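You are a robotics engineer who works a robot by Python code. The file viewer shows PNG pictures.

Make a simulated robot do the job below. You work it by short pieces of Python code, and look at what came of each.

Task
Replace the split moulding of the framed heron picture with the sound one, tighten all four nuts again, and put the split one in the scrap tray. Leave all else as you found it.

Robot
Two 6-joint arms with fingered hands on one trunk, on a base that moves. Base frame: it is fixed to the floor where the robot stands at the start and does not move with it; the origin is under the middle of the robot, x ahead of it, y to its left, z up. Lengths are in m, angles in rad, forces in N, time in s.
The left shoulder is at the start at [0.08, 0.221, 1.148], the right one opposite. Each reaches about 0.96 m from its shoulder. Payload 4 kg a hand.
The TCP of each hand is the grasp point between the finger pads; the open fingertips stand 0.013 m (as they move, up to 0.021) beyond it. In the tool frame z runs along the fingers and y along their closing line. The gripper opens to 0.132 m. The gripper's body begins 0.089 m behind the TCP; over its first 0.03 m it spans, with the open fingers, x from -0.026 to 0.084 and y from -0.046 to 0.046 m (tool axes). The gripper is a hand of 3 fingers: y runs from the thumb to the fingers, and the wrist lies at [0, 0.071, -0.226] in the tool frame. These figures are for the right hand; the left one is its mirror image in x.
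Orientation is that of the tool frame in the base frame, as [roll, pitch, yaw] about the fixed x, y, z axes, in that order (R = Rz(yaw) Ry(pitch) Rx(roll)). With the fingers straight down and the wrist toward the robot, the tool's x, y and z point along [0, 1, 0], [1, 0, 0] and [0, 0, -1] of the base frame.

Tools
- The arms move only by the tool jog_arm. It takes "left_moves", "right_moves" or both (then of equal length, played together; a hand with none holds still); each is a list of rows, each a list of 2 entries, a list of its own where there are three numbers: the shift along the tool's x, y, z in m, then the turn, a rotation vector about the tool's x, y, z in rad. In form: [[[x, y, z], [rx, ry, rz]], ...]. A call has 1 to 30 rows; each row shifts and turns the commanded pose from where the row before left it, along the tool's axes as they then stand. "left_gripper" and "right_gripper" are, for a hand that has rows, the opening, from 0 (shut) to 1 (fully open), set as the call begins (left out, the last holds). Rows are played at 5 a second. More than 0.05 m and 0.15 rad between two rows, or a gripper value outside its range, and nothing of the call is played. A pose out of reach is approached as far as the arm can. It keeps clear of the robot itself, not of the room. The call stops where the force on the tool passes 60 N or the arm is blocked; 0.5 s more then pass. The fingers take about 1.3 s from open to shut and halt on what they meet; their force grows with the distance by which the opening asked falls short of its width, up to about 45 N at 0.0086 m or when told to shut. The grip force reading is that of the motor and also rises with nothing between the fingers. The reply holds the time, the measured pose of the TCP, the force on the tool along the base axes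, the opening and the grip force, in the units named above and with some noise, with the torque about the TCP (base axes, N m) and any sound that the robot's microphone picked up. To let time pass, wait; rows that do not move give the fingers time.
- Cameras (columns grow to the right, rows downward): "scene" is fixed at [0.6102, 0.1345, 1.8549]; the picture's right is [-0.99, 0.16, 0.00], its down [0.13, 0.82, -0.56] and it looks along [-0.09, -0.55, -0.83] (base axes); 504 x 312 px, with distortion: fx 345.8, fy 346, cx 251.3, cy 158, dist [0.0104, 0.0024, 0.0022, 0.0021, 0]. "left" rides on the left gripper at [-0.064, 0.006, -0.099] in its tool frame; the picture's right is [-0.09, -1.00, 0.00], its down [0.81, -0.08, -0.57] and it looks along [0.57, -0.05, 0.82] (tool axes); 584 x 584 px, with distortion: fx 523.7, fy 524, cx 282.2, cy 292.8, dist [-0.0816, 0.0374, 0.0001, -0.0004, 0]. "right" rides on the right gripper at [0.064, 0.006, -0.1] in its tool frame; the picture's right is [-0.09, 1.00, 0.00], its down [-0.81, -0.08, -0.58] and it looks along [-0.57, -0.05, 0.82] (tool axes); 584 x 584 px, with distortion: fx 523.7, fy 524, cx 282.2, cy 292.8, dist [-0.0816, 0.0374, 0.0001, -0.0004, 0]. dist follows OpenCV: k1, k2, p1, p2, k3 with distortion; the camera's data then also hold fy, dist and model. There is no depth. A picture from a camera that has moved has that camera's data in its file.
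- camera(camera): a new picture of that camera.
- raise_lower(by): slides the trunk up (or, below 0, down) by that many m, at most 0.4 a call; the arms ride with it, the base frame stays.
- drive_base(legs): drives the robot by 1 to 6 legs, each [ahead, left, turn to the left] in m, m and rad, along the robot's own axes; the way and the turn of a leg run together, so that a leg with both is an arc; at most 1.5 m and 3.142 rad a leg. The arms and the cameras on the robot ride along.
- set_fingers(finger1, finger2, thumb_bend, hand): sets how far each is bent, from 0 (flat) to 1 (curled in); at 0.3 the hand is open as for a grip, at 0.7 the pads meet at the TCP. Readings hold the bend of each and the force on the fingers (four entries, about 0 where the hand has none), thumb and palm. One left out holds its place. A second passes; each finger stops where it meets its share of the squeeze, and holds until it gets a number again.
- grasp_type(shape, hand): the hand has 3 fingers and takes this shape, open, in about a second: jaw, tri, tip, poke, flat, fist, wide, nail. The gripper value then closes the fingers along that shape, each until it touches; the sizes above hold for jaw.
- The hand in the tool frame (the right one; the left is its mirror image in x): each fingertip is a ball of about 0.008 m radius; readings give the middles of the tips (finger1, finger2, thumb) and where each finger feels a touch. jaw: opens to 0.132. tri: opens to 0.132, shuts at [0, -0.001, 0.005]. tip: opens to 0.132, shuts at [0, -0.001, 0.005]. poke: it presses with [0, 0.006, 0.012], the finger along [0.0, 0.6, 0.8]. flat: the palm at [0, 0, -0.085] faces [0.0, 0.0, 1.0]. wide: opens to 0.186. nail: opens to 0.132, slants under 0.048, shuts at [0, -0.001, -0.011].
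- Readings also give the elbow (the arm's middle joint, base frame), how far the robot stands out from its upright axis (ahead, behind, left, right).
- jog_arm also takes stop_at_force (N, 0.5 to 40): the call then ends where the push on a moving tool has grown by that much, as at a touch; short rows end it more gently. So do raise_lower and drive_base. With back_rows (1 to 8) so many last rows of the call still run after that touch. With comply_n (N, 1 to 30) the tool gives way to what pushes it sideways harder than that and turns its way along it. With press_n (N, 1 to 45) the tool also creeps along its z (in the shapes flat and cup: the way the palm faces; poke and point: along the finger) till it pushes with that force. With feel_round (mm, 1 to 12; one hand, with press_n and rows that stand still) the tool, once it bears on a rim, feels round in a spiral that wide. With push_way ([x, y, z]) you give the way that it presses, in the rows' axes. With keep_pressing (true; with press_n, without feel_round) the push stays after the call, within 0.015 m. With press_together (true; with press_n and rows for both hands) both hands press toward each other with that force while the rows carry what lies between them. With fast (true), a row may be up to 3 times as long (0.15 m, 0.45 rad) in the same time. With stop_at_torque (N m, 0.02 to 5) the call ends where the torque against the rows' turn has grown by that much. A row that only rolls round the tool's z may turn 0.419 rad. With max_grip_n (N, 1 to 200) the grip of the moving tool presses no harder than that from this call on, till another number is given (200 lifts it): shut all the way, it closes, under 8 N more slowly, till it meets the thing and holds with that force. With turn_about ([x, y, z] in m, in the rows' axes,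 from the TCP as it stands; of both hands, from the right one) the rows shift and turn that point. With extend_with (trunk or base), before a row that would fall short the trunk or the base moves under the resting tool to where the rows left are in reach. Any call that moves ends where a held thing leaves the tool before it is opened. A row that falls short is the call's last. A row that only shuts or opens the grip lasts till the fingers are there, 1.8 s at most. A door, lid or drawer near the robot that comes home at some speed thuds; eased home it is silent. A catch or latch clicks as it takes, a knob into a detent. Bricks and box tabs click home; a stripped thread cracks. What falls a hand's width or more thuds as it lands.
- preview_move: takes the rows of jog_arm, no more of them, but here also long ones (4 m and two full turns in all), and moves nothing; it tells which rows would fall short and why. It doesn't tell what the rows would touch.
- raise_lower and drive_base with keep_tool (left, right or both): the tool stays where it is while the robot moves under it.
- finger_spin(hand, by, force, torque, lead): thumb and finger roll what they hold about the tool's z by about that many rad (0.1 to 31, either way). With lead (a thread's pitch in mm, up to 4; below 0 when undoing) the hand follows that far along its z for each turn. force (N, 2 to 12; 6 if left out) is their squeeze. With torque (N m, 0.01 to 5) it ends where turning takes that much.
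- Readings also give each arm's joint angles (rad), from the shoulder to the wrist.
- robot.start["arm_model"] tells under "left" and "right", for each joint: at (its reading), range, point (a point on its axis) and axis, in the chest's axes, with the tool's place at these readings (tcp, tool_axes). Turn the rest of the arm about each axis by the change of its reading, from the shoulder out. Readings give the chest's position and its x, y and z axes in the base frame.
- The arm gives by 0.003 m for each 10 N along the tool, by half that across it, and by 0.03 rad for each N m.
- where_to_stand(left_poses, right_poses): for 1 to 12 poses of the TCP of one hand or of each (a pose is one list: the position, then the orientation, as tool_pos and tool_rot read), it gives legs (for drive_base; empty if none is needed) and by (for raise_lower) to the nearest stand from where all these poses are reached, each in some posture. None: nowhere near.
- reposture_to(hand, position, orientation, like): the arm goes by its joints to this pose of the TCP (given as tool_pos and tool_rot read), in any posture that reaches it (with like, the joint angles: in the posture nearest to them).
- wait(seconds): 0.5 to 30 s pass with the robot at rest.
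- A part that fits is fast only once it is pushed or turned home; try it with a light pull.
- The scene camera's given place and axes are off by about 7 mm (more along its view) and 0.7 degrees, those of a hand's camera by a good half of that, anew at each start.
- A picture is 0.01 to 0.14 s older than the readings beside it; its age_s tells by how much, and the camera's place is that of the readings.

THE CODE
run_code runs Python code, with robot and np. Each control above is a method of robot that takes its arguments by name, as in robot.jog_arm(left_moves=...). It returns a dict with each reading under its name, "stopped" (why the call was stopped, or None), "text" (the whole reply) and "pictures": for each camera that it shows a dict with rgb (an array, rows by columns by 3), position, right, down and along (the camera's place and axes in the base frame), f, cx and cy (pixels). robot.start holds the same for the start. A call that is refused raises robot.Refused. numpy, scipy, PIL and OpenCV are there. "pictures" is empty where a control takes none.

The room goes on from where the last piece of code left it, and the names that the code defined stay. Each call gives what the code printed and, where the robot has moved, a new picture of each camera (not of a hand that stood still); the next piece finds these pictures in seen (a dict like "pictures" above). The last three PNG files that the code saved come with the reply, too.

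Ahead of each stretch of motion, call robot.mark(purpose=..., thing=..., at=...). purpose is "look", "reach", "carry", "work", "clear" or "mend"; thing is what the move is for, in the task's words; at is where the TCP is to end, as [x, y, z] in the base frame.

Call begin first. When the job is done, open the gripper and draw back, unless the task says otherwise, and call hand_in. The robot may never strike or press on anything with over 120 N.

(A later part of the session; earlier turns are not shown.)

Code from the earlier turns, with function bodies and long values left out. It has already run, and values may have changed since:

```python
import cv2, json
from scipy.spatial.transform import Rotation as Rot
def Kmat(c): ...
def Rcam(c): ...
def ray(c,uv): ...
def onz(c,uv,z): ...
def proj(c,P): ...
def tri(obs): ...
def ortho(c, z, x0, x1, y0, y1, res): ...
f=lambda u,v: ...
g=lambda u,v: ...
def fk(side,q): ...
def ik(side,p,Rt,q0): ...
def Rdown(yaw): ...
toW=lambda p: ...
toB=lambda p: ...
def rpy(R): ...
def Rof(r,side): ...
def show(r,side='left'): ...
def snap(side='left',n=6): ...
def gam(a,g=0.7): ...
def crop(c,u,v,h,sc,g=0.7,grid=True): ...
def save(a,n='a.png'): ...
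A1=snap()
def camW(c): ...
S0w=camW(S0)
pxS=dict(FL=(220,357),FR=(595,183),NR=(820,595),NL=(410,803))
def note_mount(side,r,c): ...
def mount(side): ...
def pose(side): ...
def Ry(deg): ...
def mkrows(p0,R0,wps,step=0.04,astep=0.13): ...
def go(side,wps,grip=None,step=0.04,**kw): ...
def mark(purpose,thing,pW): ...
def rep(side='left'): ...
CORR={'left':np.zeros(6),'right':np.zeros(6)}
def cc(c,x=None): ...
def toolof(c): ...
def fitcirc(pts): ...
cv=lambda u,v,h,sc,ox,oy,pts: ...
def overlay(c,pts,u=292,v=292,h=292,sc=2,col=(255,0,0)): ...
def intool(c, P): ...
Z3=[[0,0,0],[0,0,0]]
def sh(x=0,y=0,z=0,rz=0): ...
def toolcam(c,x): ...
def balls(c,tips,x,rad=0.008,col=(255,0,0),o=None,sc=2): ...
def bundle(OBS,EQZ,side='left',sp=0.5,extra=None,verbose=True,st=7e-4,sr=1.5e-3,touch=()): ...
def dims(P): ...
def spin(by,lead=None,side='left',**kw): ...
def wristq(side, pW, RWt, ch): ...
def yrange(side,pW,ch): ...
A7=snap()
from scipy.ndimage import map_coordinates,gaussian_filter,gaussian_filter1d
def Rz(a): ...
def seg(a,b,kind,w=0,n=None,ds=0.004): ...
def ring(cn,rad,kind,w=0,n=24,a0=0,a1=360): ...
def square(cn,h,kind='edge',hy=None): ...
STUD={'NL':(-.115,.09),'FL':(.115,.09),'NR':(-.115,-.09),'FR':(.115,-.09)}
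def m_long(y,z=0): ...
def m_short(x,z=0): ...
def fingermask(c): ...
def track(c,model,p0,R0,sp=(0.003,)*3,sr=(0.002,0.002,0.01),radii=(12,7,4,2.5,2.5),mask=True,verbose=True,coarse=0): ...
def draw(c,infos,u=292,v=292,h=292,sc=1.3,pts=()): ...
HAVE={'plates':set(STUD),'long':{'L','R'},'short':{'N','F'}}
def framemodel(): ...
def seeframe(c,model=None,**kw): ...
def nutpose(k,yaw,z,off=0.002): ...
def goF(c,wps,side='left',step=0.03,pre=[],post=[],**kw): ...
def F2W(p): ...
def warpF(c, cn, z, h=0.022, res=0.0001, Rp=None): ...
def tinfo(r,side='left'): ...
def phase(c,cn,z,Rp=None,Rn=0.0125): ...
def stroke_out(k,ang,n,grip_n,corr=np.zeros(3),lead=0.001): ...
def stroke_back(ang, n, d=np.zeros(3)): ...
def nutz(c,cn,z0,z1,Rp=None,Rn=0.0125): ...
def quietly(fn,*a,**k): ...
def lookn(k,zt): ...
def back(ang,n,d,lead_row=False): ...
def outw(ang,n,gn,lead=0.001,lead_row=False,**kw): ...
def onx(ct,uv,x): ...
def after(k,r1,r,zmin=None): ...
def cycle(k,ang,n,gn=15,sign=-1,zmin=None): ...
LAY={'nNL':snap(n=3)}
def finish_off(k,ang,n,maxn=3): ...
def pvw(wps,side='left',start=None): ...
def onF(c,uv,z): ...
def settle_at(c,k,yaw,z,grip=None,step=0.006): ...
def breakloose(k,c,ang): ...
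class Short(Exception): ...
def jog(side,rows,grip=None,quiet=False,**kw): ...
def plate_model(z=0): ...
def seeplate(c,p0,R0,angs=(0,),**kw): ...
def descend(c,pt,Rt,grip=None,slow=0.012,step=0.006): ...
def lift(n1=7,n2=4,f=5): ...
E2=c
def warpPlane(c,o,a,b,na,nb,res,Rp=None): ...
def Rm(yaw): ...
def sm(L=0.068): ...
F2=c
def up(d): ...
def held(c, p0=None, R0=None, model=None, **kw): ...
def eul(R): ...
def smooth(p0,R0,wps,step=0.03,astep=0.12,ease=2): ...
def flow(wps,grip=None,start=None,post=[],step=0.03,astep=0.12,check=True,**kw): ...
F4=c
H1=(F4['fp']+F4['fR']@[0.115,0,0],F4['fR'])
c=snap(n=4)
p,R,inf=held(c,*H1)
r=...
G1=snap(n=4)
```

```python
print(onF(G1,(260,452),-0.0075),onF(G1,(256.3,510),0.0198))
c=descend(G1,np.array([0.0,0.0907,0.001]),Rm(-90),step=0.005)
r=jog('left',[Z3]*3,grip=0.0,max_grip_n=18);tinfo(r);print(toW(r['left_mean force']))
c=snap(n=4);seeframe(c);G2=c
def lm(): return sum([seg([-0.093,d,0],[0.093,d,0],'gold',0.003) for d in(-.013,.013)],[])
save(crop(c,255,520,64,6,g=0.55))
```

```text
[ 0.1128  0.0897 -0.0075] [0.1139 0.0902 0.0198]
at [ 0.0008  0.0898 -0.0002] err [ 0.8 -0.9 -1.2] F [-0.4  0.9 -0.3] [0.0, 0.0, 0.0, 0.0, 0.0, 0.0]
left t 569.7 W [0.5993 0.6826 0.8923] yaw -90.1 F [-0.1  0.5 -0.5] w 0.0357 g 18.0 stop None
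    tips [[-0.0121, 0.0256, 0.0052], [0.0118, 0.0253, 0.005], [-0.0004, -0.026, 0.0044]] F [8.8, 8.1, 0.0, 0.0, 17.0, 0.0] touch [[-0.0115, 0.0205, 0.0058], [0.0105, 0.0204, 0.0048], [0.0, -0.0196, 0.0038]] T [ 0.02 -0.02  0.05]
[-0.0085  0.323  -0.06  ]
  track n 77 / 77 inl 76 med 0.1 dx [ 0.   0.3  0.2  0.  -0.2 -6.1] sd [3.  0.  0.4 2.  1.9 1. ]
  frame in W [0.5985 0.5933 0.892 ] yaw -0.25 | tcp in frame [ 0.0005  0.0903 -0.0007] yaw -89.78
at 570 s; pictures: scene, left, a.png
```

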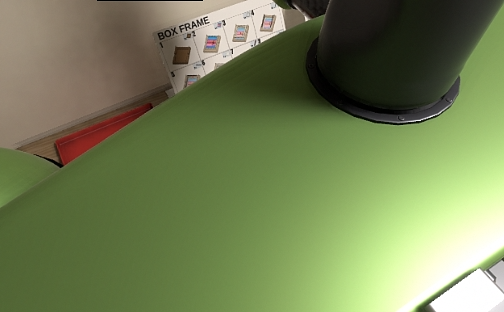

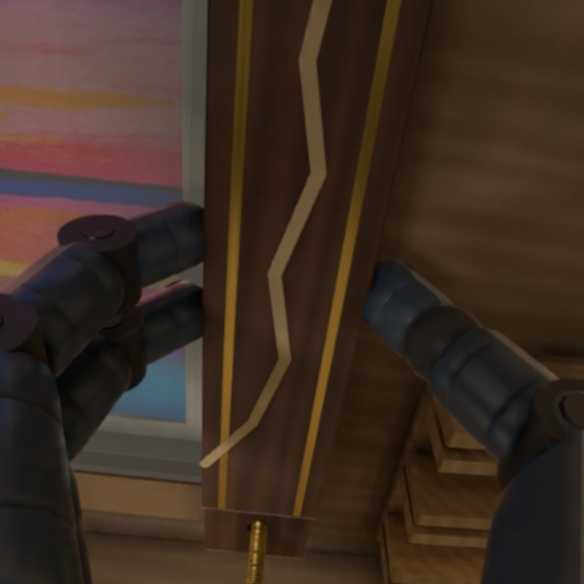

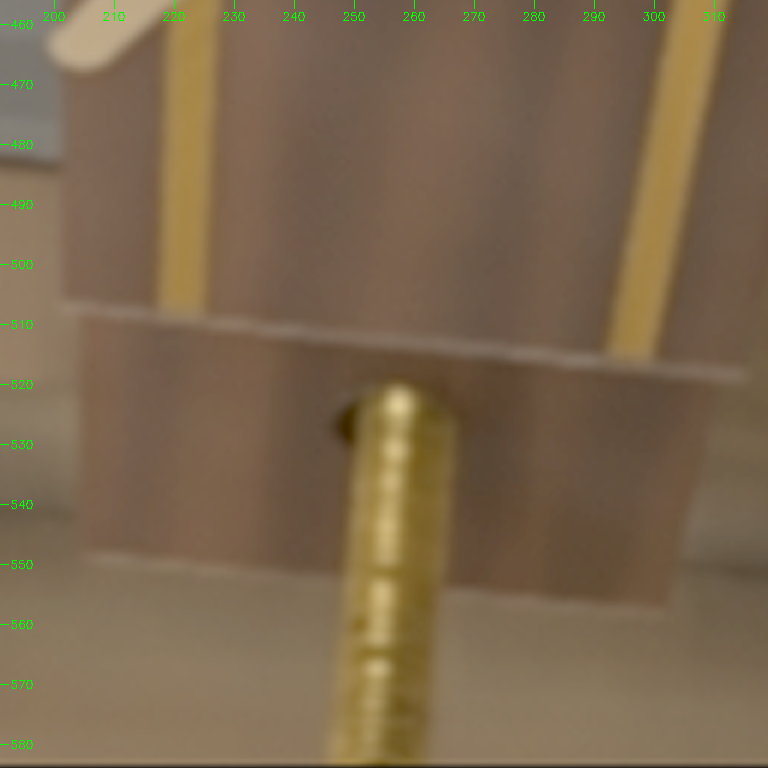

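```python
H2=(G2['fp']+G2['fR']@[0,0.09,0],G2['fR'])
mark('carry','split moulding',[0.888,0.666,0.99])
r=jog('left',[up(0.0016)]*5+[up(0.002)]*15+[Z3],stop_at_force=5);tinfo(r)
c=snap(n=5);p,R,inf=held(c,*H2,model=lm(),sp=(0.0005,0.002,0.002),sr=(0.02,0.03,0.02));print(p-H2[0],eul(H2[1].T@R));REFL=c
HAVE['long']={'R'}
print('S0 nuts',[onz(S0w,g(*pxS[k]),0.913)[:2] for k in('FL','FR')])
print('tray',[onz(S0w,f(*p_),0.994)[:2] for p_ in [(167,425),(452,312),(494,382),(195,500)]],'floor',[onz(S0w,f(*p_),0.974)[:2] for p_ in [(180,435),(450,326)]])
print('wall',[onz(S0w,f(*p_),0.971)[:2] for p_ in [(0,468),(300,335),(490,262)]])
```

```text
left t 574.4 W [0.602  0.6816 0.93  ] yaw -90.1 F [-0.6  0.1 -0.6] w 0.0357 g 17.4 stop None
    tips [[-0.0121, 0.0256, 0.0052], [0.0118, 0.0253, 0.005], [-0.0004, -0.026, 0.0044]] F [8.8, 8.8, 0.1, 0.1, 17.8, 0.1] touch [[-0.0116, 0.0199, 0.0055], [0.0108, 0.0193, 0.0059], [0.0006, -0.02, 0.0037]] T [0.02 0.   0.  ]
  track n 77 / 77 inl 76 med 0.07 dx [-0.  -0.  -0.  -0.  -5.5  0.7] sd [ 0.5  0.1  0.3 20.   7.7  1. ]
[-0.  0.  0.] [-0.   -0.32  0.04]
S0 nuts [array([0.7203, 0.6869]), array([0.7227, 0.5062])]
tray [array([0.9506, 0.8293]), array([0.9551, 0.5169]), array([0.8365, 0.5134]), array([0.8419, 0.8252])] floor [array([0.9504, 0.8251]), array([0.9559, 0.5241])]
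wall [array([1.002 , 0.9961]), array([1.0302, 0.6765]), array([1.0329, 0.4462])]
at 574 s; pictures: scene, left
```

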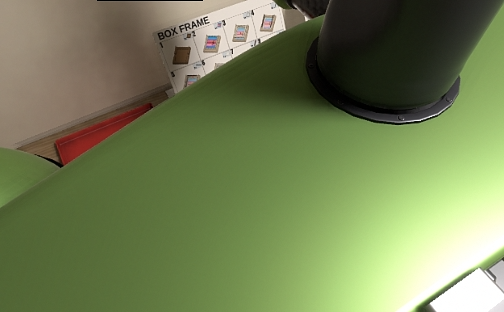

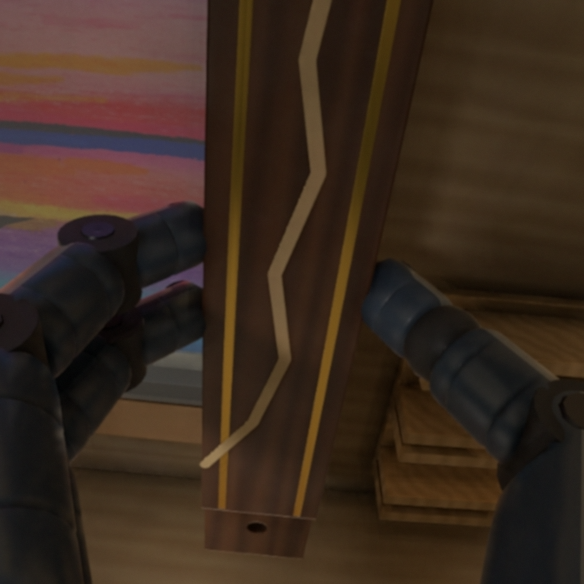

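```python
r=flow([([0.603,0.682,0.965],Rm(-92)),([0.64,0.68,1.03],Rm(-135)),([0.78,0.672,1.045],Rm(-172)),([0.888,0.668,1.03],Rm(-173))],step=0.035,astep=0.14,post=[Z3])
T1=snap(n=3);rep();save(gam(T1['rgb'],0.6))
```

```text
left t 578.3 W [0.8888 0.6654 1.0322] yaw -173.1 F [-0.7 -0.5 -0.6] w 0.0359 g 17.8 stop None
  pose [0.8905 0.6667 1.0303] yaw -173.13 z [-0.034  -0.0089 -0.9994]
at 578 s; pictures: scene, left, a.png
```

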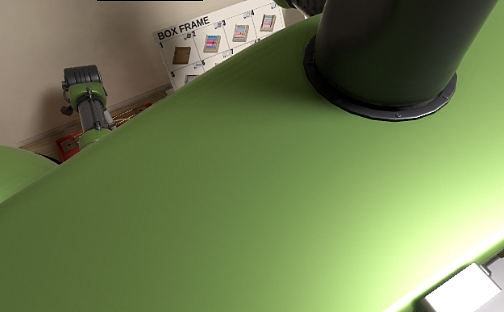

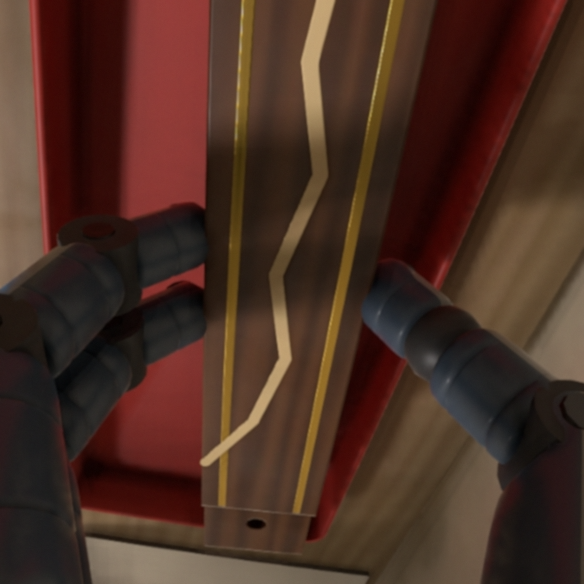

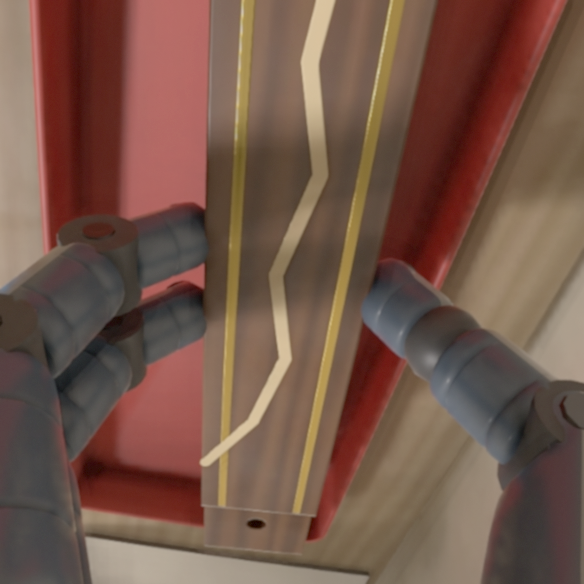

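```python
k=cc(T1)
for z in(0.99,0.995,1.0):print(z,[onz(k,uv,z)[:2] for uv in[(32,10),(44,240),(562,10),(440,290),(322,538),(90,511),(200,526)]])
print('floor',[onz(k,uv,0.975)[:2] for uv in[(100,466),(195,478)]])
print([tri([(k,(322,538)),(S0w,f(452,312))])])
tp,tR=toolof(T1);print([tp+tR@(H2[0]+H2[1]@[a,b,0]) for a in(-.134,.134) for b in(-.019,.019)])
```

```text
0.99 [array([0.8139, 0.7099]), array([0.8143, 0.6413]), array([0.9435, 0.7384]), array([0.9452, 0.6522]), array([0.9461, 0.4933]), array([0.8281, 0.4852]), array([0.8838, 0.4877])]
0.995 [array([0.8161, 0.7109]), array([0.8165, 0.6447]), array([0.9412, 0.7384]), array([0.9428, 0.6552]), array([0.9438, 0.5018]), array([0.8298, 0.494 ]), array([0.8836, 0.4964])]
1.0 [array([0.8183, 0.7119]), array([0.8187, 0.6481]), array([0.939 , 0.7384]), array([0.9405, 0.6582]), array([0.9414, 0.5104]), array([0.8315, 0.5028]), array([0.8833, 0.5051])]
floor [array([0.8286, 0.5024]), array([0.8768, 0.5058])]
[(array([0.9401, 0.5189, 1.0065]), [0.0018, 0.0018])]
[array([0.8557, 0.798 , 1.0297]), array([0.8934, 0.8024, 1.0301]), array([0.8867, 0.5318, 1.0318]), array([0.9245, 0.5362, 1.0322])]
at 578 s; pictures: none, as the robot has not moved
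```

```python
r=go('left',[([0.885,0.663,1.018],Rm(-173),0.01),([0.884,0.663,1.002],Rm(-173),0.008)],stop_at_force=4)
r=jog('left',[up(-0.0012)]*18,stop_at_force=2.5);tinfo(r);rep()
```

```text
left t 580.5 W [0.8807 0.6614 1.0037] yaw -173.2 F [-0.6 -0.8 -1.4] w 0.0359 g 18.3 stop None
left t 582.6 W [0.8813 0.662  0.999 ] yaw -173.1 F [ 0.1 -0.1  1.8] w 0.0353 g 17.7 stop stopped in row 8 (left hand): the force on the tool changed by as much as w
    tips [[-0.0111, 0.0245, 0.0051], [0.0117, 0.0255, 0.0051], [-0.0004, -0.026, 0.0044]] F [8.7, 8.7, 0.0, 0.0, 19.3, 0.0] touch [[-0.0122, 0.0197, 0.0041], [0.0123, 0.0196, 0.0046], [0.0003, -0.021, 0.005]] T [ 0.   -0.02  0.01]
  pose [0.882  0.6624 0.998 ] yaw -173.04 z [-0.0422 -0.0015 -0.9991]
at 583 s; pictures: scene, left
```

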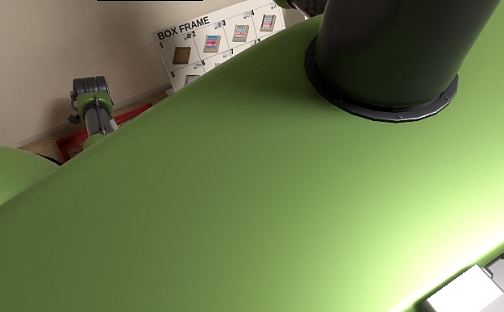

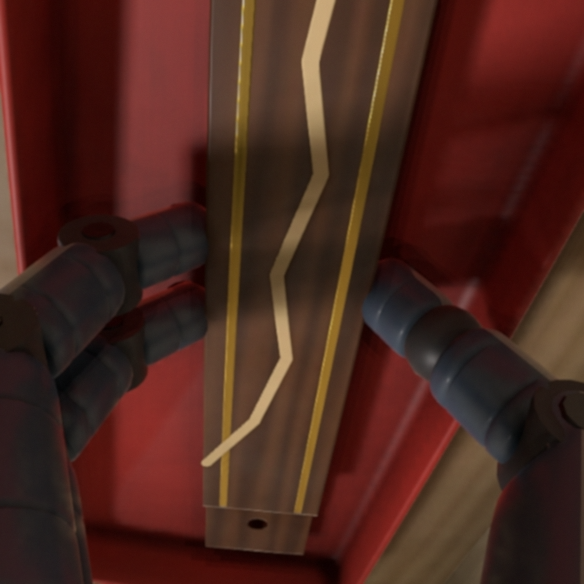

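```python
mark('clear','split moulding',[0.88,0.663,1.05])
r=jog('left',[Z3],grip=0.045/0.132);tinfo(r)
jog('left',[up(0.008),up(0.016)],quiet=True);T2=snap(n=3)
mark('reach','sound moulding',[0.608,0.317,0.866])
r=flow([([0.86,0.665,1.055],Rm(-172)),([0.75,0.68,1.06],Rm(-171)),([0.61,0.69,1.05],Rm(-168))],step=0.04,astep=0.14,post=[Z3],grip=0.052/0.132)
J1=snap(n=8);save(gam(T2['rgb'],0.6));save(crop(J1,292,292,292,2,g=0.55,grid=False),'b.png')
```

```text
left t 583.7 W [0.881  0.6622 0.9999] yaw -173.1 F [-0.5  0.1  1.5] w 0.0441 g 0.0 stop None
    tips [[-0.0123, 0.0297, 0.0051], [0.0123, 0.03, 0.0051], [0.0, -0.031, 0.0043]] F [0.1, 0.0, 0.1, 0.1, 1.1, 0.0] touch [None, None, [0.0013, -0.0328, 0.0145]] T [ 0.01 -0.07  0.02]
left t 588.1 W [0.6077 0.6913 1.0497] yaw -168.0 F [-0.3  0.   0.4] w 0.0513 g 0.0 stop None
at 588 s; pictures: scene, left, a.png, b.png
```

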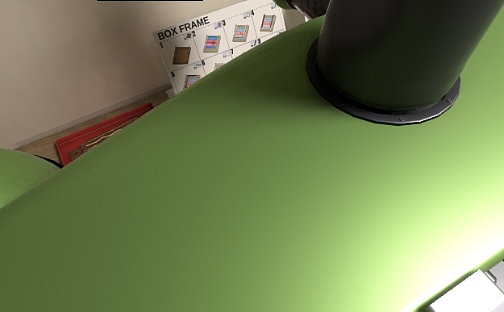

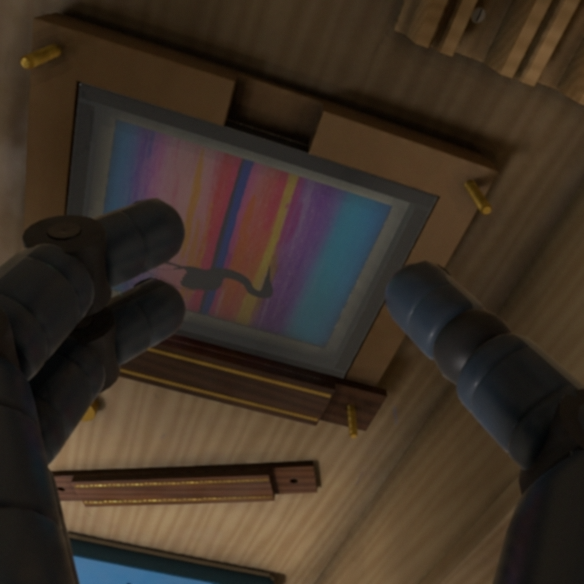

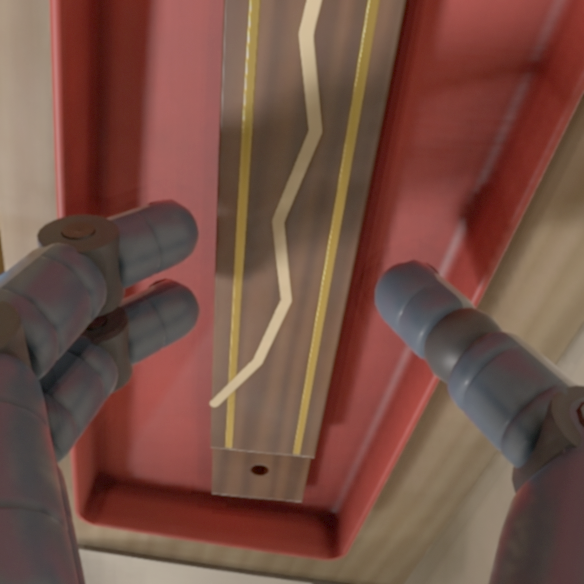

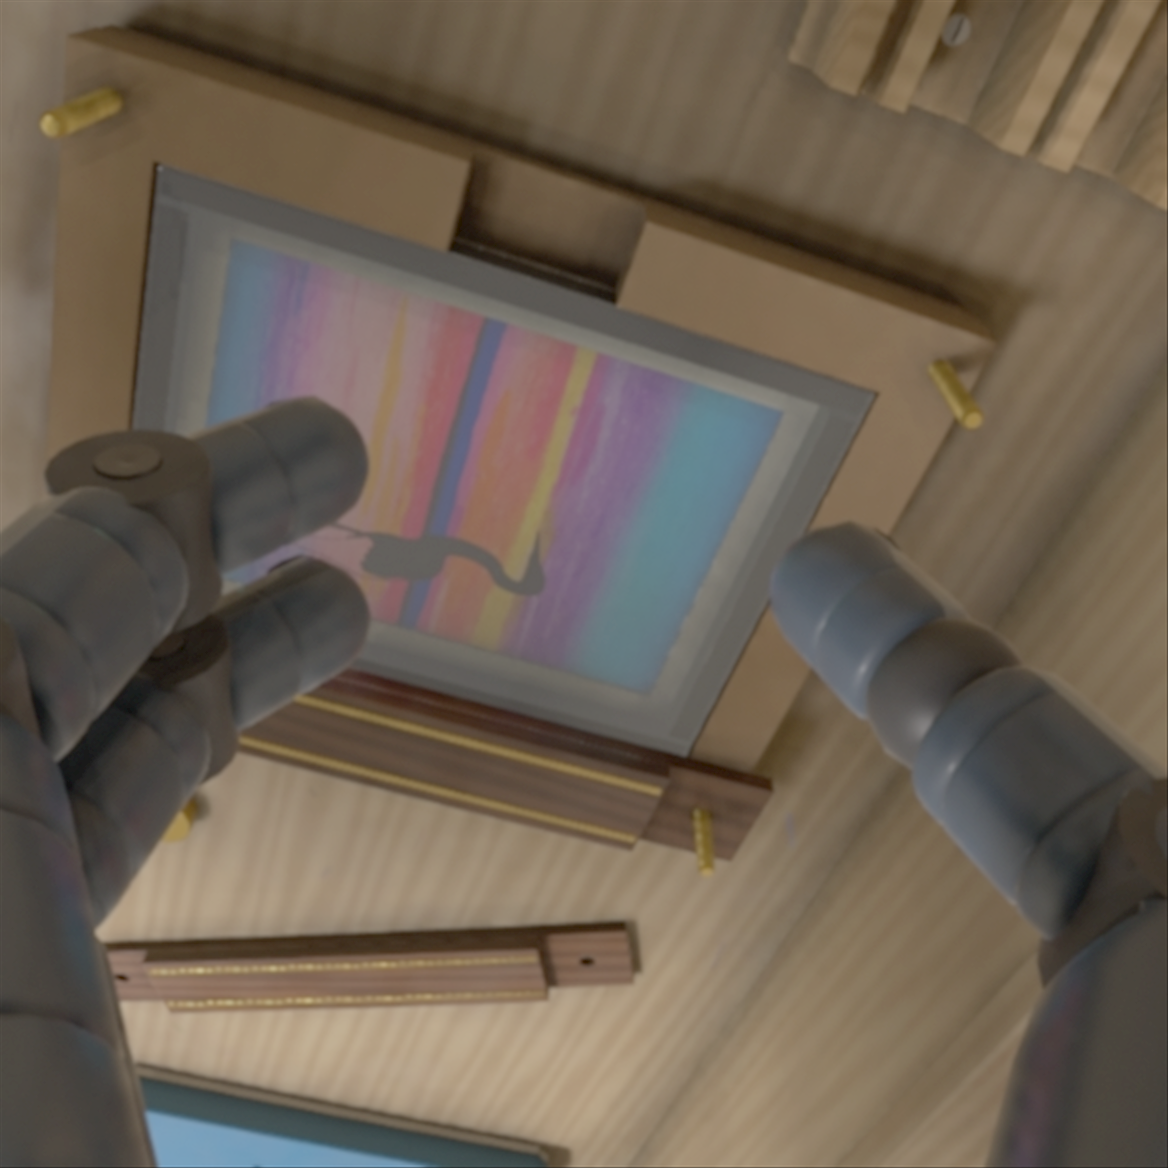

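```python
import inspect
def track(c,model,p0,R0,sp=(0.003,)*3,sr=(0.002,0.002,0.01),radii=(12,7,4,2.5,2.5),mask=True,verbose=True):
    ct=toolcam(c,CORR[c['side']]);img=gaussian_filter(c['rgb'].astype(float),(0.7,0.7,0));Lg=np.log(img+12)
    gold=Lg[...,1]-Lg[...,2]+0.5*Lg[...,1];grey=Lg.mean(2)
    P=np.array([m[0] for m in model]);T=np.array([m[1] for m in model]);kind=np.array([m[2] for m in model]);Wd=np.array([m[3] for m in model])
    fm=fingermask(c) if mask is True else (mask if mask is not False else np.zeros((584,584),bool))
    x=np.zeros(6);p0=np.array(p0,float);N3=np.cross([0,0,1.],T)
    vd=np.cross([0,0,1.],P-R0.T@(ct['position']-p0));vd/=np.linalg.norm(vd,axis=1,keepdims=True);vert=np.abs(T[:,2])>0.9;N3[vert]=vd[vert]
    def tf(x): return p0+R0@x[:3],R0@Rot.from_rotvec(x[3:]).as_matrix()
    def pr(x,Q):
        p,R=tf(x);return proj(ct,p+Q@R.T)
    for it,rad in enumerate(radii):
        p,R=tf(x);Xc=(p+P@R.T-ct['position'])@Rcam(ct)
        uv=pr(x,P);t2=pr(x,P+T*5e-4)-uv;t2/=np.linalg.norm(t2,axis=1,keepdims=True)+1e-9;n2=np.c_[-t2[:,1],t2[:,0]]
        wpx=np.abs(((pr(x,P+N3*Wd[:,None]/2)-pr(x,P-N3*Wd[:,None]/2))*n2).sum(1))
        ok=(Xc[:,2]>0.02)&(np.abs(Xc[:,:2]).max(1)<0.7*Xc[:,2])&(uv.min(1)>5)&(uv.max(1)<578)
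        idx=[];tg=[];wt=[]
        for i in np.where(ok)[0]:
            if fm[int(uv[i,1]),int(uv[i,0])]:ok[i]=False;continue
            ext=rad+wpx[i]+4;ss=np.arange(-ext,ext+.01,0.25)
            pts=uv[i]+ss[None,:,None]*n2[i]+np.array([-1.5,0,1.5])[:,None,None]*t2[i]
            co=[pts[...,1],pts[...,0]]
            if kind[i] in('gold','dark'):
                pf=map_coordinates(gold if kind[i]=='gold' else -grey,co,order=1,mode='nearest').mean(0);gd=gaussian_filter1d(pf,2,order=1)*4
                h=max(wpx[i]/2,1.0);a=np.interp(ss-h,ss,gd);b=-np.interp(ss+h,ss,gd);sc_=np.sqrt(np.clip(a,0,None)*np.clip(b,0,None));thr=0.02
            else:
                gd=np.array([gaussian_filter1d(map_coordinates(Lg[...,k],co,order=1,mode='nearest').mean(0),2,order=1)*4 for k in range(3)]);sc_=np.sqrt((gd**2).mean(0));thr=0.012
            lm_=np.r_[False,(sc_[1:-1]>sc_[:-2])&(sc_[1:-1]>=sc_[2:]),False]&(np.abs(ss)<=rad)&(sc_>thr)
            if not lm_.any():continue
            j=np.argmax(lm_*np.minimum(sc_,0.12)*np.exp(-.5*(ss/rad)**2))
            idx.append(i);tg.append(uv[i]+ss[j]*n2[i]);wt.append(min(1,sc_[j]/0.05))
        if len(idx)<6: print('track: too few');return p0,R0,None
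        idx=np.array(idx);tg=np.array(tg);wt=np.array(wt);nn=n2[idx];w=wt.copy()
        for k in range(5):
            e=((pr(x,P[idx])-tg)*nn).sum(1);J=np.array([(((pr(x+np.eye(6)[j]*1e-4,P[idx])-tg)*nn).sum(1)-e)/1e-4 for j in range(6)]).T
            if k or it: w=wt/(1+(e/max(0.6,rad/5))**2)
            Pm=np.diag(1/np.r_[sp,sr]**2);A=J.T@(J*w[:,None])/1.5**2+Pm;x=x-np.linalg.solve(A,J.T@(w*e)/1.5**2+Pm@x)
    e=((pr(x,P[idx])-tg)*nn).sum(1)
    info=dict(uv=pr(x,P[ok]),tg=tg,e=e,sd=np.sqrt(np.diag(np.linalg.inv(A))),x=x,idx=idx,P=P)
    if verbose:print('  track n',len(idx),'/',ok.sum(),'inl',(np.abs(e)<1).sum(),'med',np.median(np.abs(e)).round(2),'dx',(x*1000).round(1),'sd',(info['sd']*1000).round(1))
    return tf(x)+(info,)
def m_stud(k,z0=-0.010): return seg(np.r_[STUD[k],z0],np.r_[STUD[k],0.016],'gold',0.0058,n=12)
def geomask(c,tips=None,extra=None):
    # fingers, from their known outline in the picture
    m=np.zeros((584,584),np.uint8)
    cv2.fillPoly(m,[np.array([(0,205),(160,190),(222,200),(226,345),(140,395),(90,470),(100,584),(0,584)]),np.array([(350,265),(420,250),(584,360),(584,584),(475,584),(480,460),(350,330)])],1)
    if extra is not None: cv2.fillPoly(m,[np.round(extra).astype(np.int32)],1)
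    return m>0
mod=m_long(-.09)+m_stud('NL')+m_stud('FL')+m_stud('FR',-0.004)
p,R,inf=seeframe(J1,model=mod,mask=geomask(J1))
print('tips',[onF(J1,(x/2,y/2),0.0198) for x,y in[(50,125),(971,418),(706,870)]])
for nm,pp,z in[('board',[(70,37),(993,344),(473,161),(648,222),(448,249),(616,304)],-0.0145),('glass',[(158,163),(877,394)],-0.0145),('print',[(229,237),(783,411),(649,693)],-0.032)]:
    print(nm,[onF(J1,(x/2,y/2),z)[:2] for x,y in pp])
save(draw(J1,[inf],sc=1.5))
```

```text
track n 87 / 87 inl 87 med 0.07 dx [ 1.2 -2.4  0.8 -0.1 -0.2 -5.8] sd [0.5 0.2 0.3 2.  1.9 4.4]
  frame in W [0.5998 0.5906 0.8926] yaw -0.23 | tcp in frame [0.0098 0.1002 0.1569] yaw -167.65
tips [array([-0.1147,  0.0905,  0.0198]), array([0.1137, 0.091 , 0.0198]), array([ 0.1145, -0.0888,  0.0198])]
board [array([-0.1258,  0.1018]), array([0.1257, 0.1016]), array([-0.0232,  0.1029]), array([0.0242, 0.1022]), array([-0.0238,  0.0791]), array([0.0235, 0.0787])]
glass [array([-0.1014,  0.078 ]), array([0.1021, 0.0776])]
print [array([-0.0853,  0.0576]), array([0.0847, 0.0574]), array([ 0.0848, -0.0611])]
at 588 s; pictures: a.png
```

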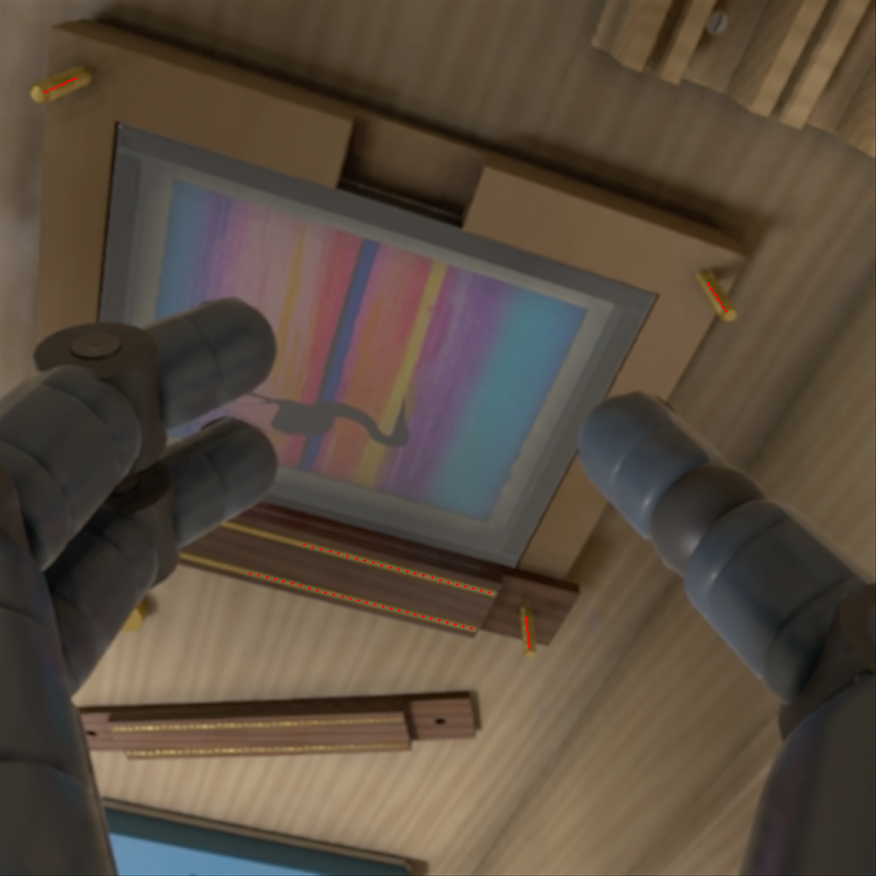

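```python
FR_={'p':np.array([0.5990,0.5920,0.8920]),'R':Rz(np.radians(-0.15))}
k=cc(J1);hf=onz(k,(293.3,480.7),0.8567);hn=onz(k,(61,488.5),0.8567);print(hf,hn,np.linalg.norm(hf-hn))
SC=(hf+hn)/2;SA=np.degrees(np.arctan2(*(hf-hn)[1::-1]));print(SC,SA)
r=robot.drive_base(legs=[[0.0,-0.27,0.0]]);show(r);print([l for l in r['text'].split('\n') if l.startswith(('robot x','cut','chest pos','trunk'))])
wps=[([0.608,0.36,0.98],Rm(-115)),([SC[0],SC[1],0.915],Rm(SA-90-4)),([SC[0],SC[1],0.893],Rm(SA-90))]
r=flow(wps,step=0.035,astep=0.145,post=[Z3])
K1=snap(n=4)
def seeW(c,model,pW,RWo,**kw):
    tp,tR=toolof(c);p,R,inf=track(c,model,tR.T@(np.array(pW)-tp),tR.T@RWo,**kw)
    c['fp'],c['fR'],c['inf']=p,R,inf;c['tpF']=-R.T@p;c['tRF']=R.T
    print('  obj in W',tp+tR@p,'| tcp in obj',c['tpF'],'yaw %.2f'%np.degrees(np.arctan2(R.T[1,1],R.T[0,1])));return p,R,inf
def lm2(): return lm()+ring([0.115,0,-0.0075],0.0035,'edge',n=16)+seg([0.134,-0.017,-0.0075],[0.134,0.017,-0.0075],'edge')
p,R,inf=seeW(K1,lm2(),[SC[0],SC[1],0.864],Rz(np.radians(SA)),radii=(14,8,4,2.5,2.5))
save(draw(K1,[inf],270,440,130,3))
```

```text
[0.7142 0.3636 0.8567] [0.5048 0.2685 0.8567] 0.2299913849872721
[0.6095 0.3161 0.8567] 24.424897929120416
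left t 591.0 W [0.6087 0.4222 1.0514] yaw -167.88 z [-0.0425 -0.005  -0.9991] F [ 0.7  0.4 -0.4] w 0.0513 g 0.1 stop None
['trunk travel left (down, up): [-0.813, 0.027]', 'robot x, y, heading: [0.2647, -0.043, -1.212]', 'chest position: [0.2664, -0.0479, 1.562]']
left t 594.6 W [0.6089 0.3132 0.8946] yaw -65.7 F [-0.5  0.5  0.3] w 0.0513 g 0.1 stop None
  track n 102 / 102 inl 102 med 0.09 dx [ 2.2  3.1 -1.1 -0.  -0.1  1.7] sd [0.9 0.1 0.5 2.  1.9 1.1]
  obj in W [0.6102 0.3198 0.8629] | tcp in obj [-0.0046 -0.0045  0.0306] yaw -90.24
at 595 s; pictures: scene, right, left, a.png
```

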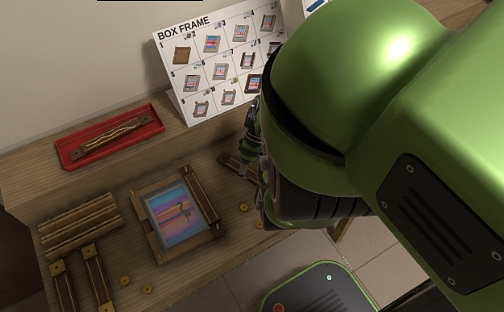

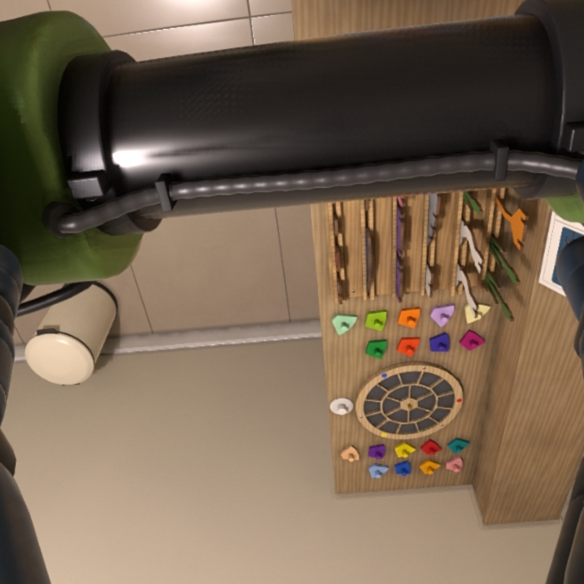

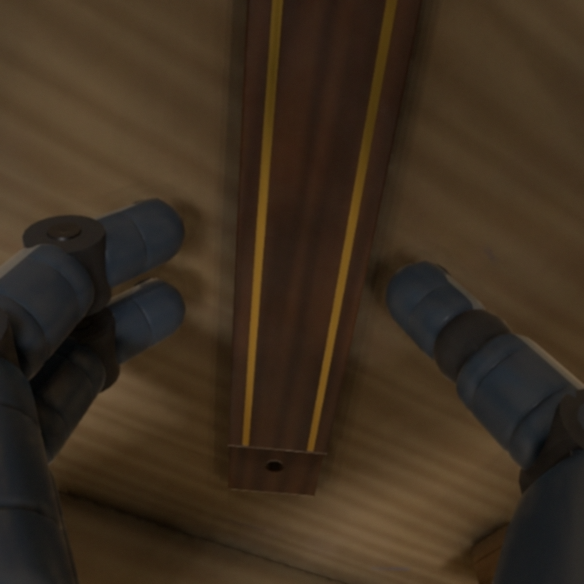

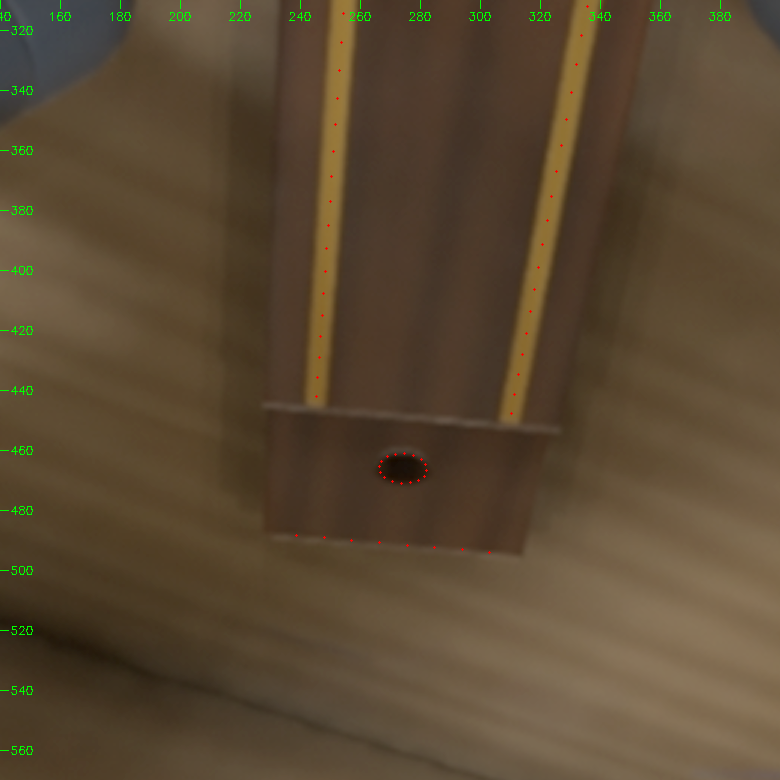

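```python
pt=np.array([0,0.0007,0.001])
rows=mkrows(K1['tpF'],K1['tRF'],[(pt+[0,0,0.018],Rm(-90),0.007),(pt,Rm(-90),0.005)])
r=jog('left',rows+[Z3]);tinfo(r)
c=snap(n=3);p,R,inf=seeW(c,lm2(),[0.6102,0.3198,0.8629],Rz(np.radians(SA)),radii=(14,8,4,2.5,2.5))
if abs(c['tpF'][2]-0.001)<0.0013 and abs(c['tpF'][1])<0.003:
    r=jog('left',[Z3]*2,grip=0.0,max_grip_n=18);tinfo(r)
    mark('carry','sound moulding',F2W([0,0.09,0.001]))
    r=jog('left',[up(0.003),up(0.006),up(0.01),Z3]);tinfo(r)
    c=snap(n=4);p,R,inf=held(c,*H2,model=lm2(),sp=(0.003,0.002,0.002),sr=(0.02,0.03,0.02));print(p,eul(Rm(-90)@R));H3=(p,R)
```

```text
left t 596.2 W [0.6109 0.3183 0.8666] yaw -65.6 F [1.4 0.4 3.3] w 0.0518 g 0.1 stop None
    tips [[-0.0121, 0.0332, 0.0048], [0.0118, 0.0331, 0.0044], [0.0007, -0.0351, 0.0036]] F [0.0, 0.1, 0.0, 0.0, 3.0, 0.0] touch [None, None, [0.0008, -0.0374, 0.0138]] T [0.12 0.07 0.01]
  track n 101 / 101 inl 101 med 0.09 dx [ 0.6  0.5 -0.6  0.   0.1  3.2] sd [0.8 0.  0.3 2.  1.9 0.9]
  obj in W [0.6105 0.3205 0.8623] | tcp in obj [-0.0006 -0.0003  0.002 ] yaw -90.20
left t 597.8 W [0.6101 0.3192 0.8647] yaw -65.6 F [-0.4  0.3  1.4] w 0.0373 g 18.2 stop None
    tips [[-0.011, 0.0246, 0.0056], [0.0122, 0.0244, 0.0055], [0.0004, -0.0274, 0.0033]] F [8.1, 8.2, 0.0, 0.0, 17.4, 0.1] touch [[-0.0125, 0.0189, 0.0046], [0.0113, 0.0192, 0.0055], [-0.0005, -0.0206, 0.0041]] T [0.03 0.03 0.01]
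left t 598.9 W [0.6118 0.3196 0.8835] yaw -65.6 F [ 0.3 -0.6 -0.8] w 0.0373 g 18.1 stop None
    tips [[-0.011, 0.0246, 0.0056], [0.0122, 0.0244, 0.0055], [0.0004, -0.0274, 0.0033]] F [8.0, 8.1, 0.0, 0.1, 16.1, 0.1] touch [[-0.0119, 0.0186, 0.0052], [0.0112, 0.02, 0.0055], [0.0001, -0.0211, 0.003]] T [-0.06  0.01 -0.01]
  track n 101 / 101 inl 101 med 0.09 dx [ 0.9  1.2 -1.9  3.1 -1.3  2.5] sd [ 1.4  0.1  0.3 15.4  6.   1. ]
[ 0.0004 -0.0009  0.0011] [ 0.36 -0.25 -0.07]
at 599 s; pictures: scene, left
```

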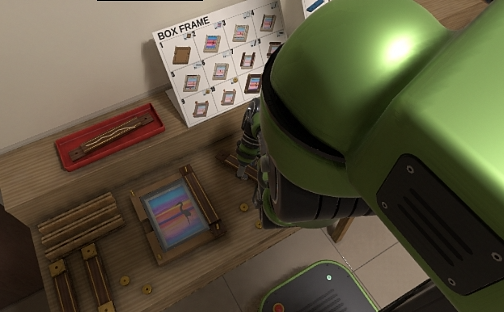

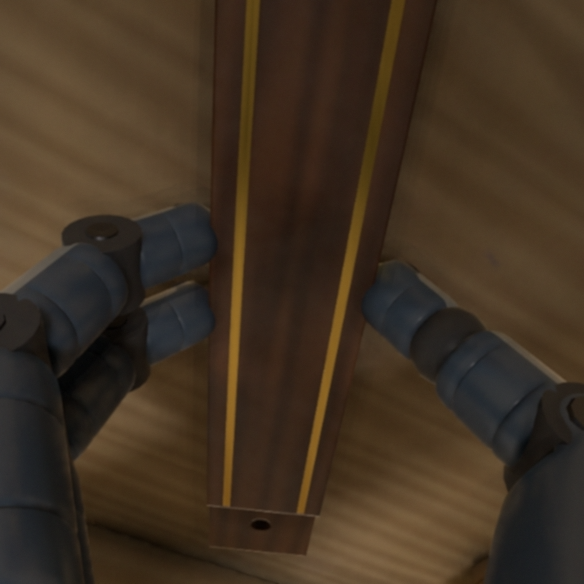

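```python
r=flow([([0.610,0.325,0.915],Rm(-70)),([0.60,0.375,0.95],Rm(-90))],step=0.025)
r=robot.drive_base(legs=[[0.0,0.265,0.0]]);show(r);print([l for l in r['text'].split('\n') if l.startswith(('robot x','cut','chest pos','trunk'))])
r=go('left',[([0.599,0.647,0.9315],Rm(-90.15),0.008)]+[],step=0.008);jog('left',[Z3],quiet=True)
K2=snap(n=8);p,R,inf=held(K2,*H3,model=lm2(),sp=(0.003,0.002,0.002),sr=(0.02,0.03,0.02));print(p,eul(Rm(-90)@R));H3=(p,R)
save(crop(K2,292,292,292,2,g=0.55,grid=False))
```

```text
left t 600.9 W [0.6004 0.3748 0.9496] yaw -89.7 F [-0.3 -1.2 -1. ] w 0.0369 g 17.3 stop None
left t 603.1 W [0.5997 0.6391 0.951 ] yaw -89.56 z [-0.0027 -0.0336 -0.9994] F [ 0.9 -1.  -1.5] w 0.0369 g 17.9 stop None
['trunk travel left (down, up): [-0.813, 0.027]', 'robot x, y, heading: [0.5126, 0.05, -1.211]', 'chest position: [0.5088, 0.043, 1.5623]']
left t 604.3 W [0.5989 0.6495 0.9326] yaw -90.0 F [ 0.   0.4 -0.4] w 0.0369 g 18.2 stop None
  track n 101 / 101 inl 101 med 0.09 dx [ 0.2 -0.  -0.1  1.4  0.4 -0.1] sd [ 1.4  0.1  0.3 14.6  5.9  1. ]
[ 0.0006 -0.0009  0.0012] [ 0.44 -0.23 -0.07]
at 605 s; pictures: scene, right, left, a.png
```

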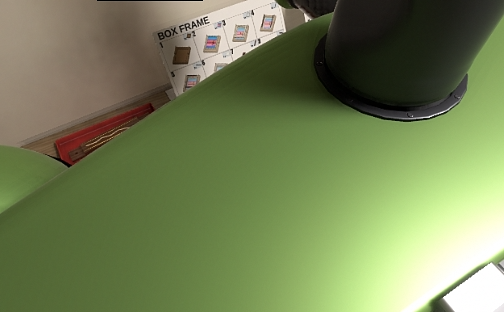

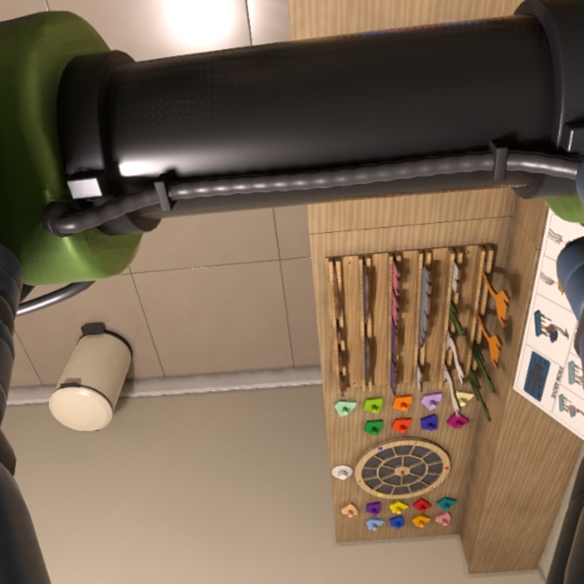

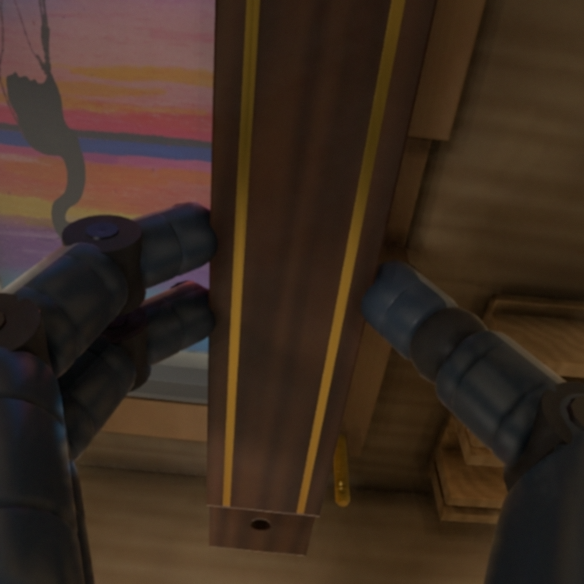

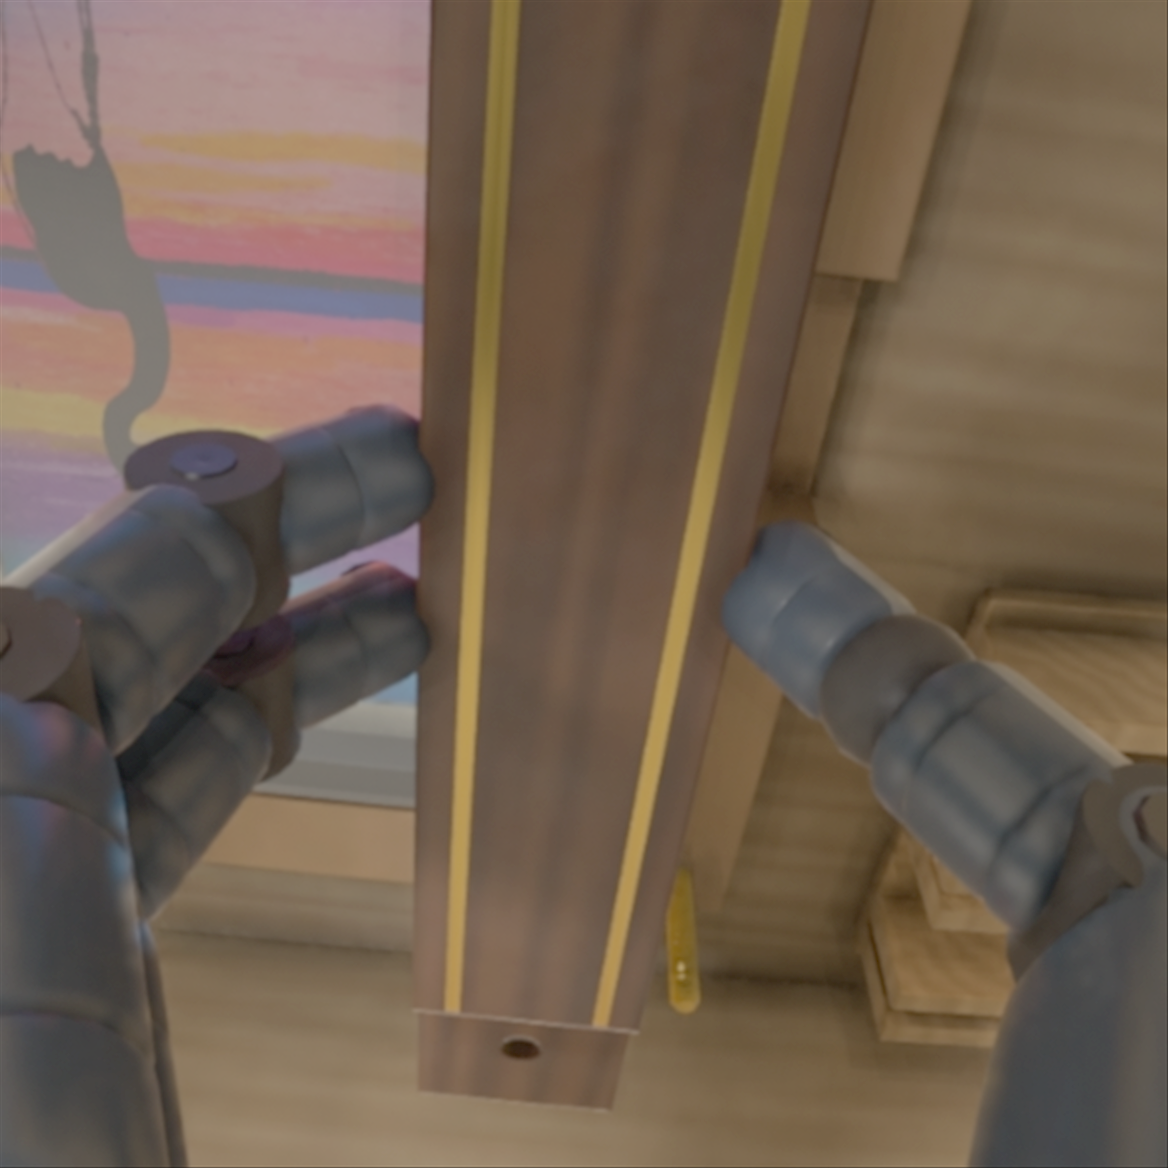

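```python
ZB=-0.0145
def linefit(c,a,b,nrm,rng=0.002,mask=None,kind='edge'):
    # offset of a model line along nrm that best fits the picture (pose c['fp'],c['fR'])
    ct=toolcam(c,CORR['left']);Lg=np.log(gaussian_filter(c['rgb'].astype(float),(.6,.6,0))+12);t=np.linspace(0,1,60)[:,None];P=np.array(a)*(1-t)+np.array(b)*t
    of=np.arange(-rng-0.0006,rng+0.0006,0.00005);uv=proj(ct,c['fp']+(P[None]+of[:,None,None]*np.array(nrm)).reshape(-1,3)@c['fR'].T).reshape(len(of),60,2)
    m=uv[len(of)//2];ok=(m.min(1)>3)&(m.max(1)<580)
    if mask is not None: ok&=~mask[np.clip(m[:,1],0,583).astype(int),np.clip(m[:,0],0,583).astype(int)]
    if ok.sum()<4:return None
    pf=np.array([map_coordinates(Lg[...,k],[uv[:,ok,1],uv[:,ok,0]],order=1).mean(1) for k in range(3)])
    G=np.sqrt((gaussian_filter1d(pf,3,axis=1,order=1)**2).sum(0));G[:12]=0;G[-12:]=0
    pk=[i for i in range(1,len(G)-1) if G[i]>G[i-1] and G[i]>=G[i+1] and G[i]>0.4*G.max()]
    return [(round(of[i]*1000,2),round(G[i]*100,1)) for i in pk]
LINES={'left_n':([-0.12,0.102,ZB],[-0.03,0.102,ZB],[0,1,0]),'left_f':([0.03,0.102,ZB],[0.12,0.102,ZB],[0,1,0]),
'notch_n':([-0.0237,0.081,ZB],[-0.0237,0.1,ZB],[1,0,0]),'notch_f':([0.0237,0.081,ZB],[0.0237,0.1,ZB],[1,0,0]),
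'far':([0.126,-0.06,ZB],[0.126,0.075,ZB],[1,0,0]),'near':([-0.126,-0.06,ZB],[-0.126,0.075,ZB],[1,0,0]),'rec_f':([0.102,-0.06,ZB],[0.102,0.075,ZB],[1,0,0]),'rec_n':([-0.102,-0.06,ZB],[-0.102,0.075,ZB],[1,0,0]),
'pr_f':([0.084,-0.05,-0.03],[0.084,0.05,-0.03],[1,0,0]),'pr_n':([-0.084,-0.05,-0.03],[-0.084,0.05,-0.03],[1,0,0]),'pr_l':([-0.08,0.059,-0.03],[0.08,0.059,-0.03],[0,1,0]),'pr_r':([-0.08,-0.059,-0.03],[0.08,-0.059,-0.03],[0,1,0])}
for n,l in LINES.items():print('J1',n,linefit(J1,*l,mask=geomask(J1)))
for nm,c in(('A1',A1),('A7',A7),('E2',E2),('F2',F2),('F4',F4)):
    print(nm,{n:linefit(c,*LINES[n],mask=geomask(c) if nm not in('A1','A7') else fingermask(c)) for n in('pr_f','pr_n','pr_l','pr_r')})
```

```text
J1 left_n [(np.float64(0.45), np.float64(2.1))]
J1 left_f [(np.float64(0.6), np.float64(3.6))]
J1 notch_n [(np.float64(0.15), np.float64(5.4))]
J1 notch_f [(np.float64(-0.25), np.float64(3.6))]
J1 far [(np.float64(0.75), np.float64(2.2))]
J1 near [(np.float64(-0.85), np.float64(0.8))]
J1 rec_f [(np.float64(-0.5), np.float64(1.8)), (np.float64(0.95), np.float64(1.9))]
J1 rec_n [(np.float64(-0.85), np.float64(4.0)), (np.float64(0.45), np.float64(4.4))]
J1 pr_f [(np.float64(0.45), np.float64(0.8))]
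J1 pr_n [(np.float64(-0.2), np.float64(0.8))]
J1 pr_l [(np.float64(-0.8), np.float64(0.5)), (np.float64(1.3), np.float64(0.3))]
J1 pr_r [(np.float64(-1.75), np.float64(0.3)), (np.float64(0.3), np.float64(0.2))]
A1 {'pr_f': None, 'pr_n': None, 'pr_l': [(np.float64(0.45), np.float64(2.2))], 'pr_r': [(np.float64(-0.85), np.float64(1.0))]}
A7 {'pr_f': None, 'pr_n': None, 'pr_l': [(np.float64(-0.55), np.float64(4.0))], 'pr_r': [(np.float64(-1.4), np.float64(1.4))]}
E2 {'pr_f': [(np.float64(1.95), np.float64(0.3))], 'pr_n': None, 'pr_l': [(np.float64(-0.75), np.float64(0.6))], 'pr_r': None}
F2 {'pr_f': None, 'pr_n': [(np.float64(0.85), np.float64(1.4))], 'pr_l': [(np.float64(0.35), np.float64(1.6))], 'pr_r': [(np.float64(-1.95), np.float64(0.8)), (np.float64(-0.45), np.float64(0.7))]}
F4 {'pr_f': [(np.float64(-0.95), np.float64(2.7))], 'pr_n': None, 'pr_l': None, 'pr_r': None}
at 605 s; pictures: none, as the robot has not moved
```

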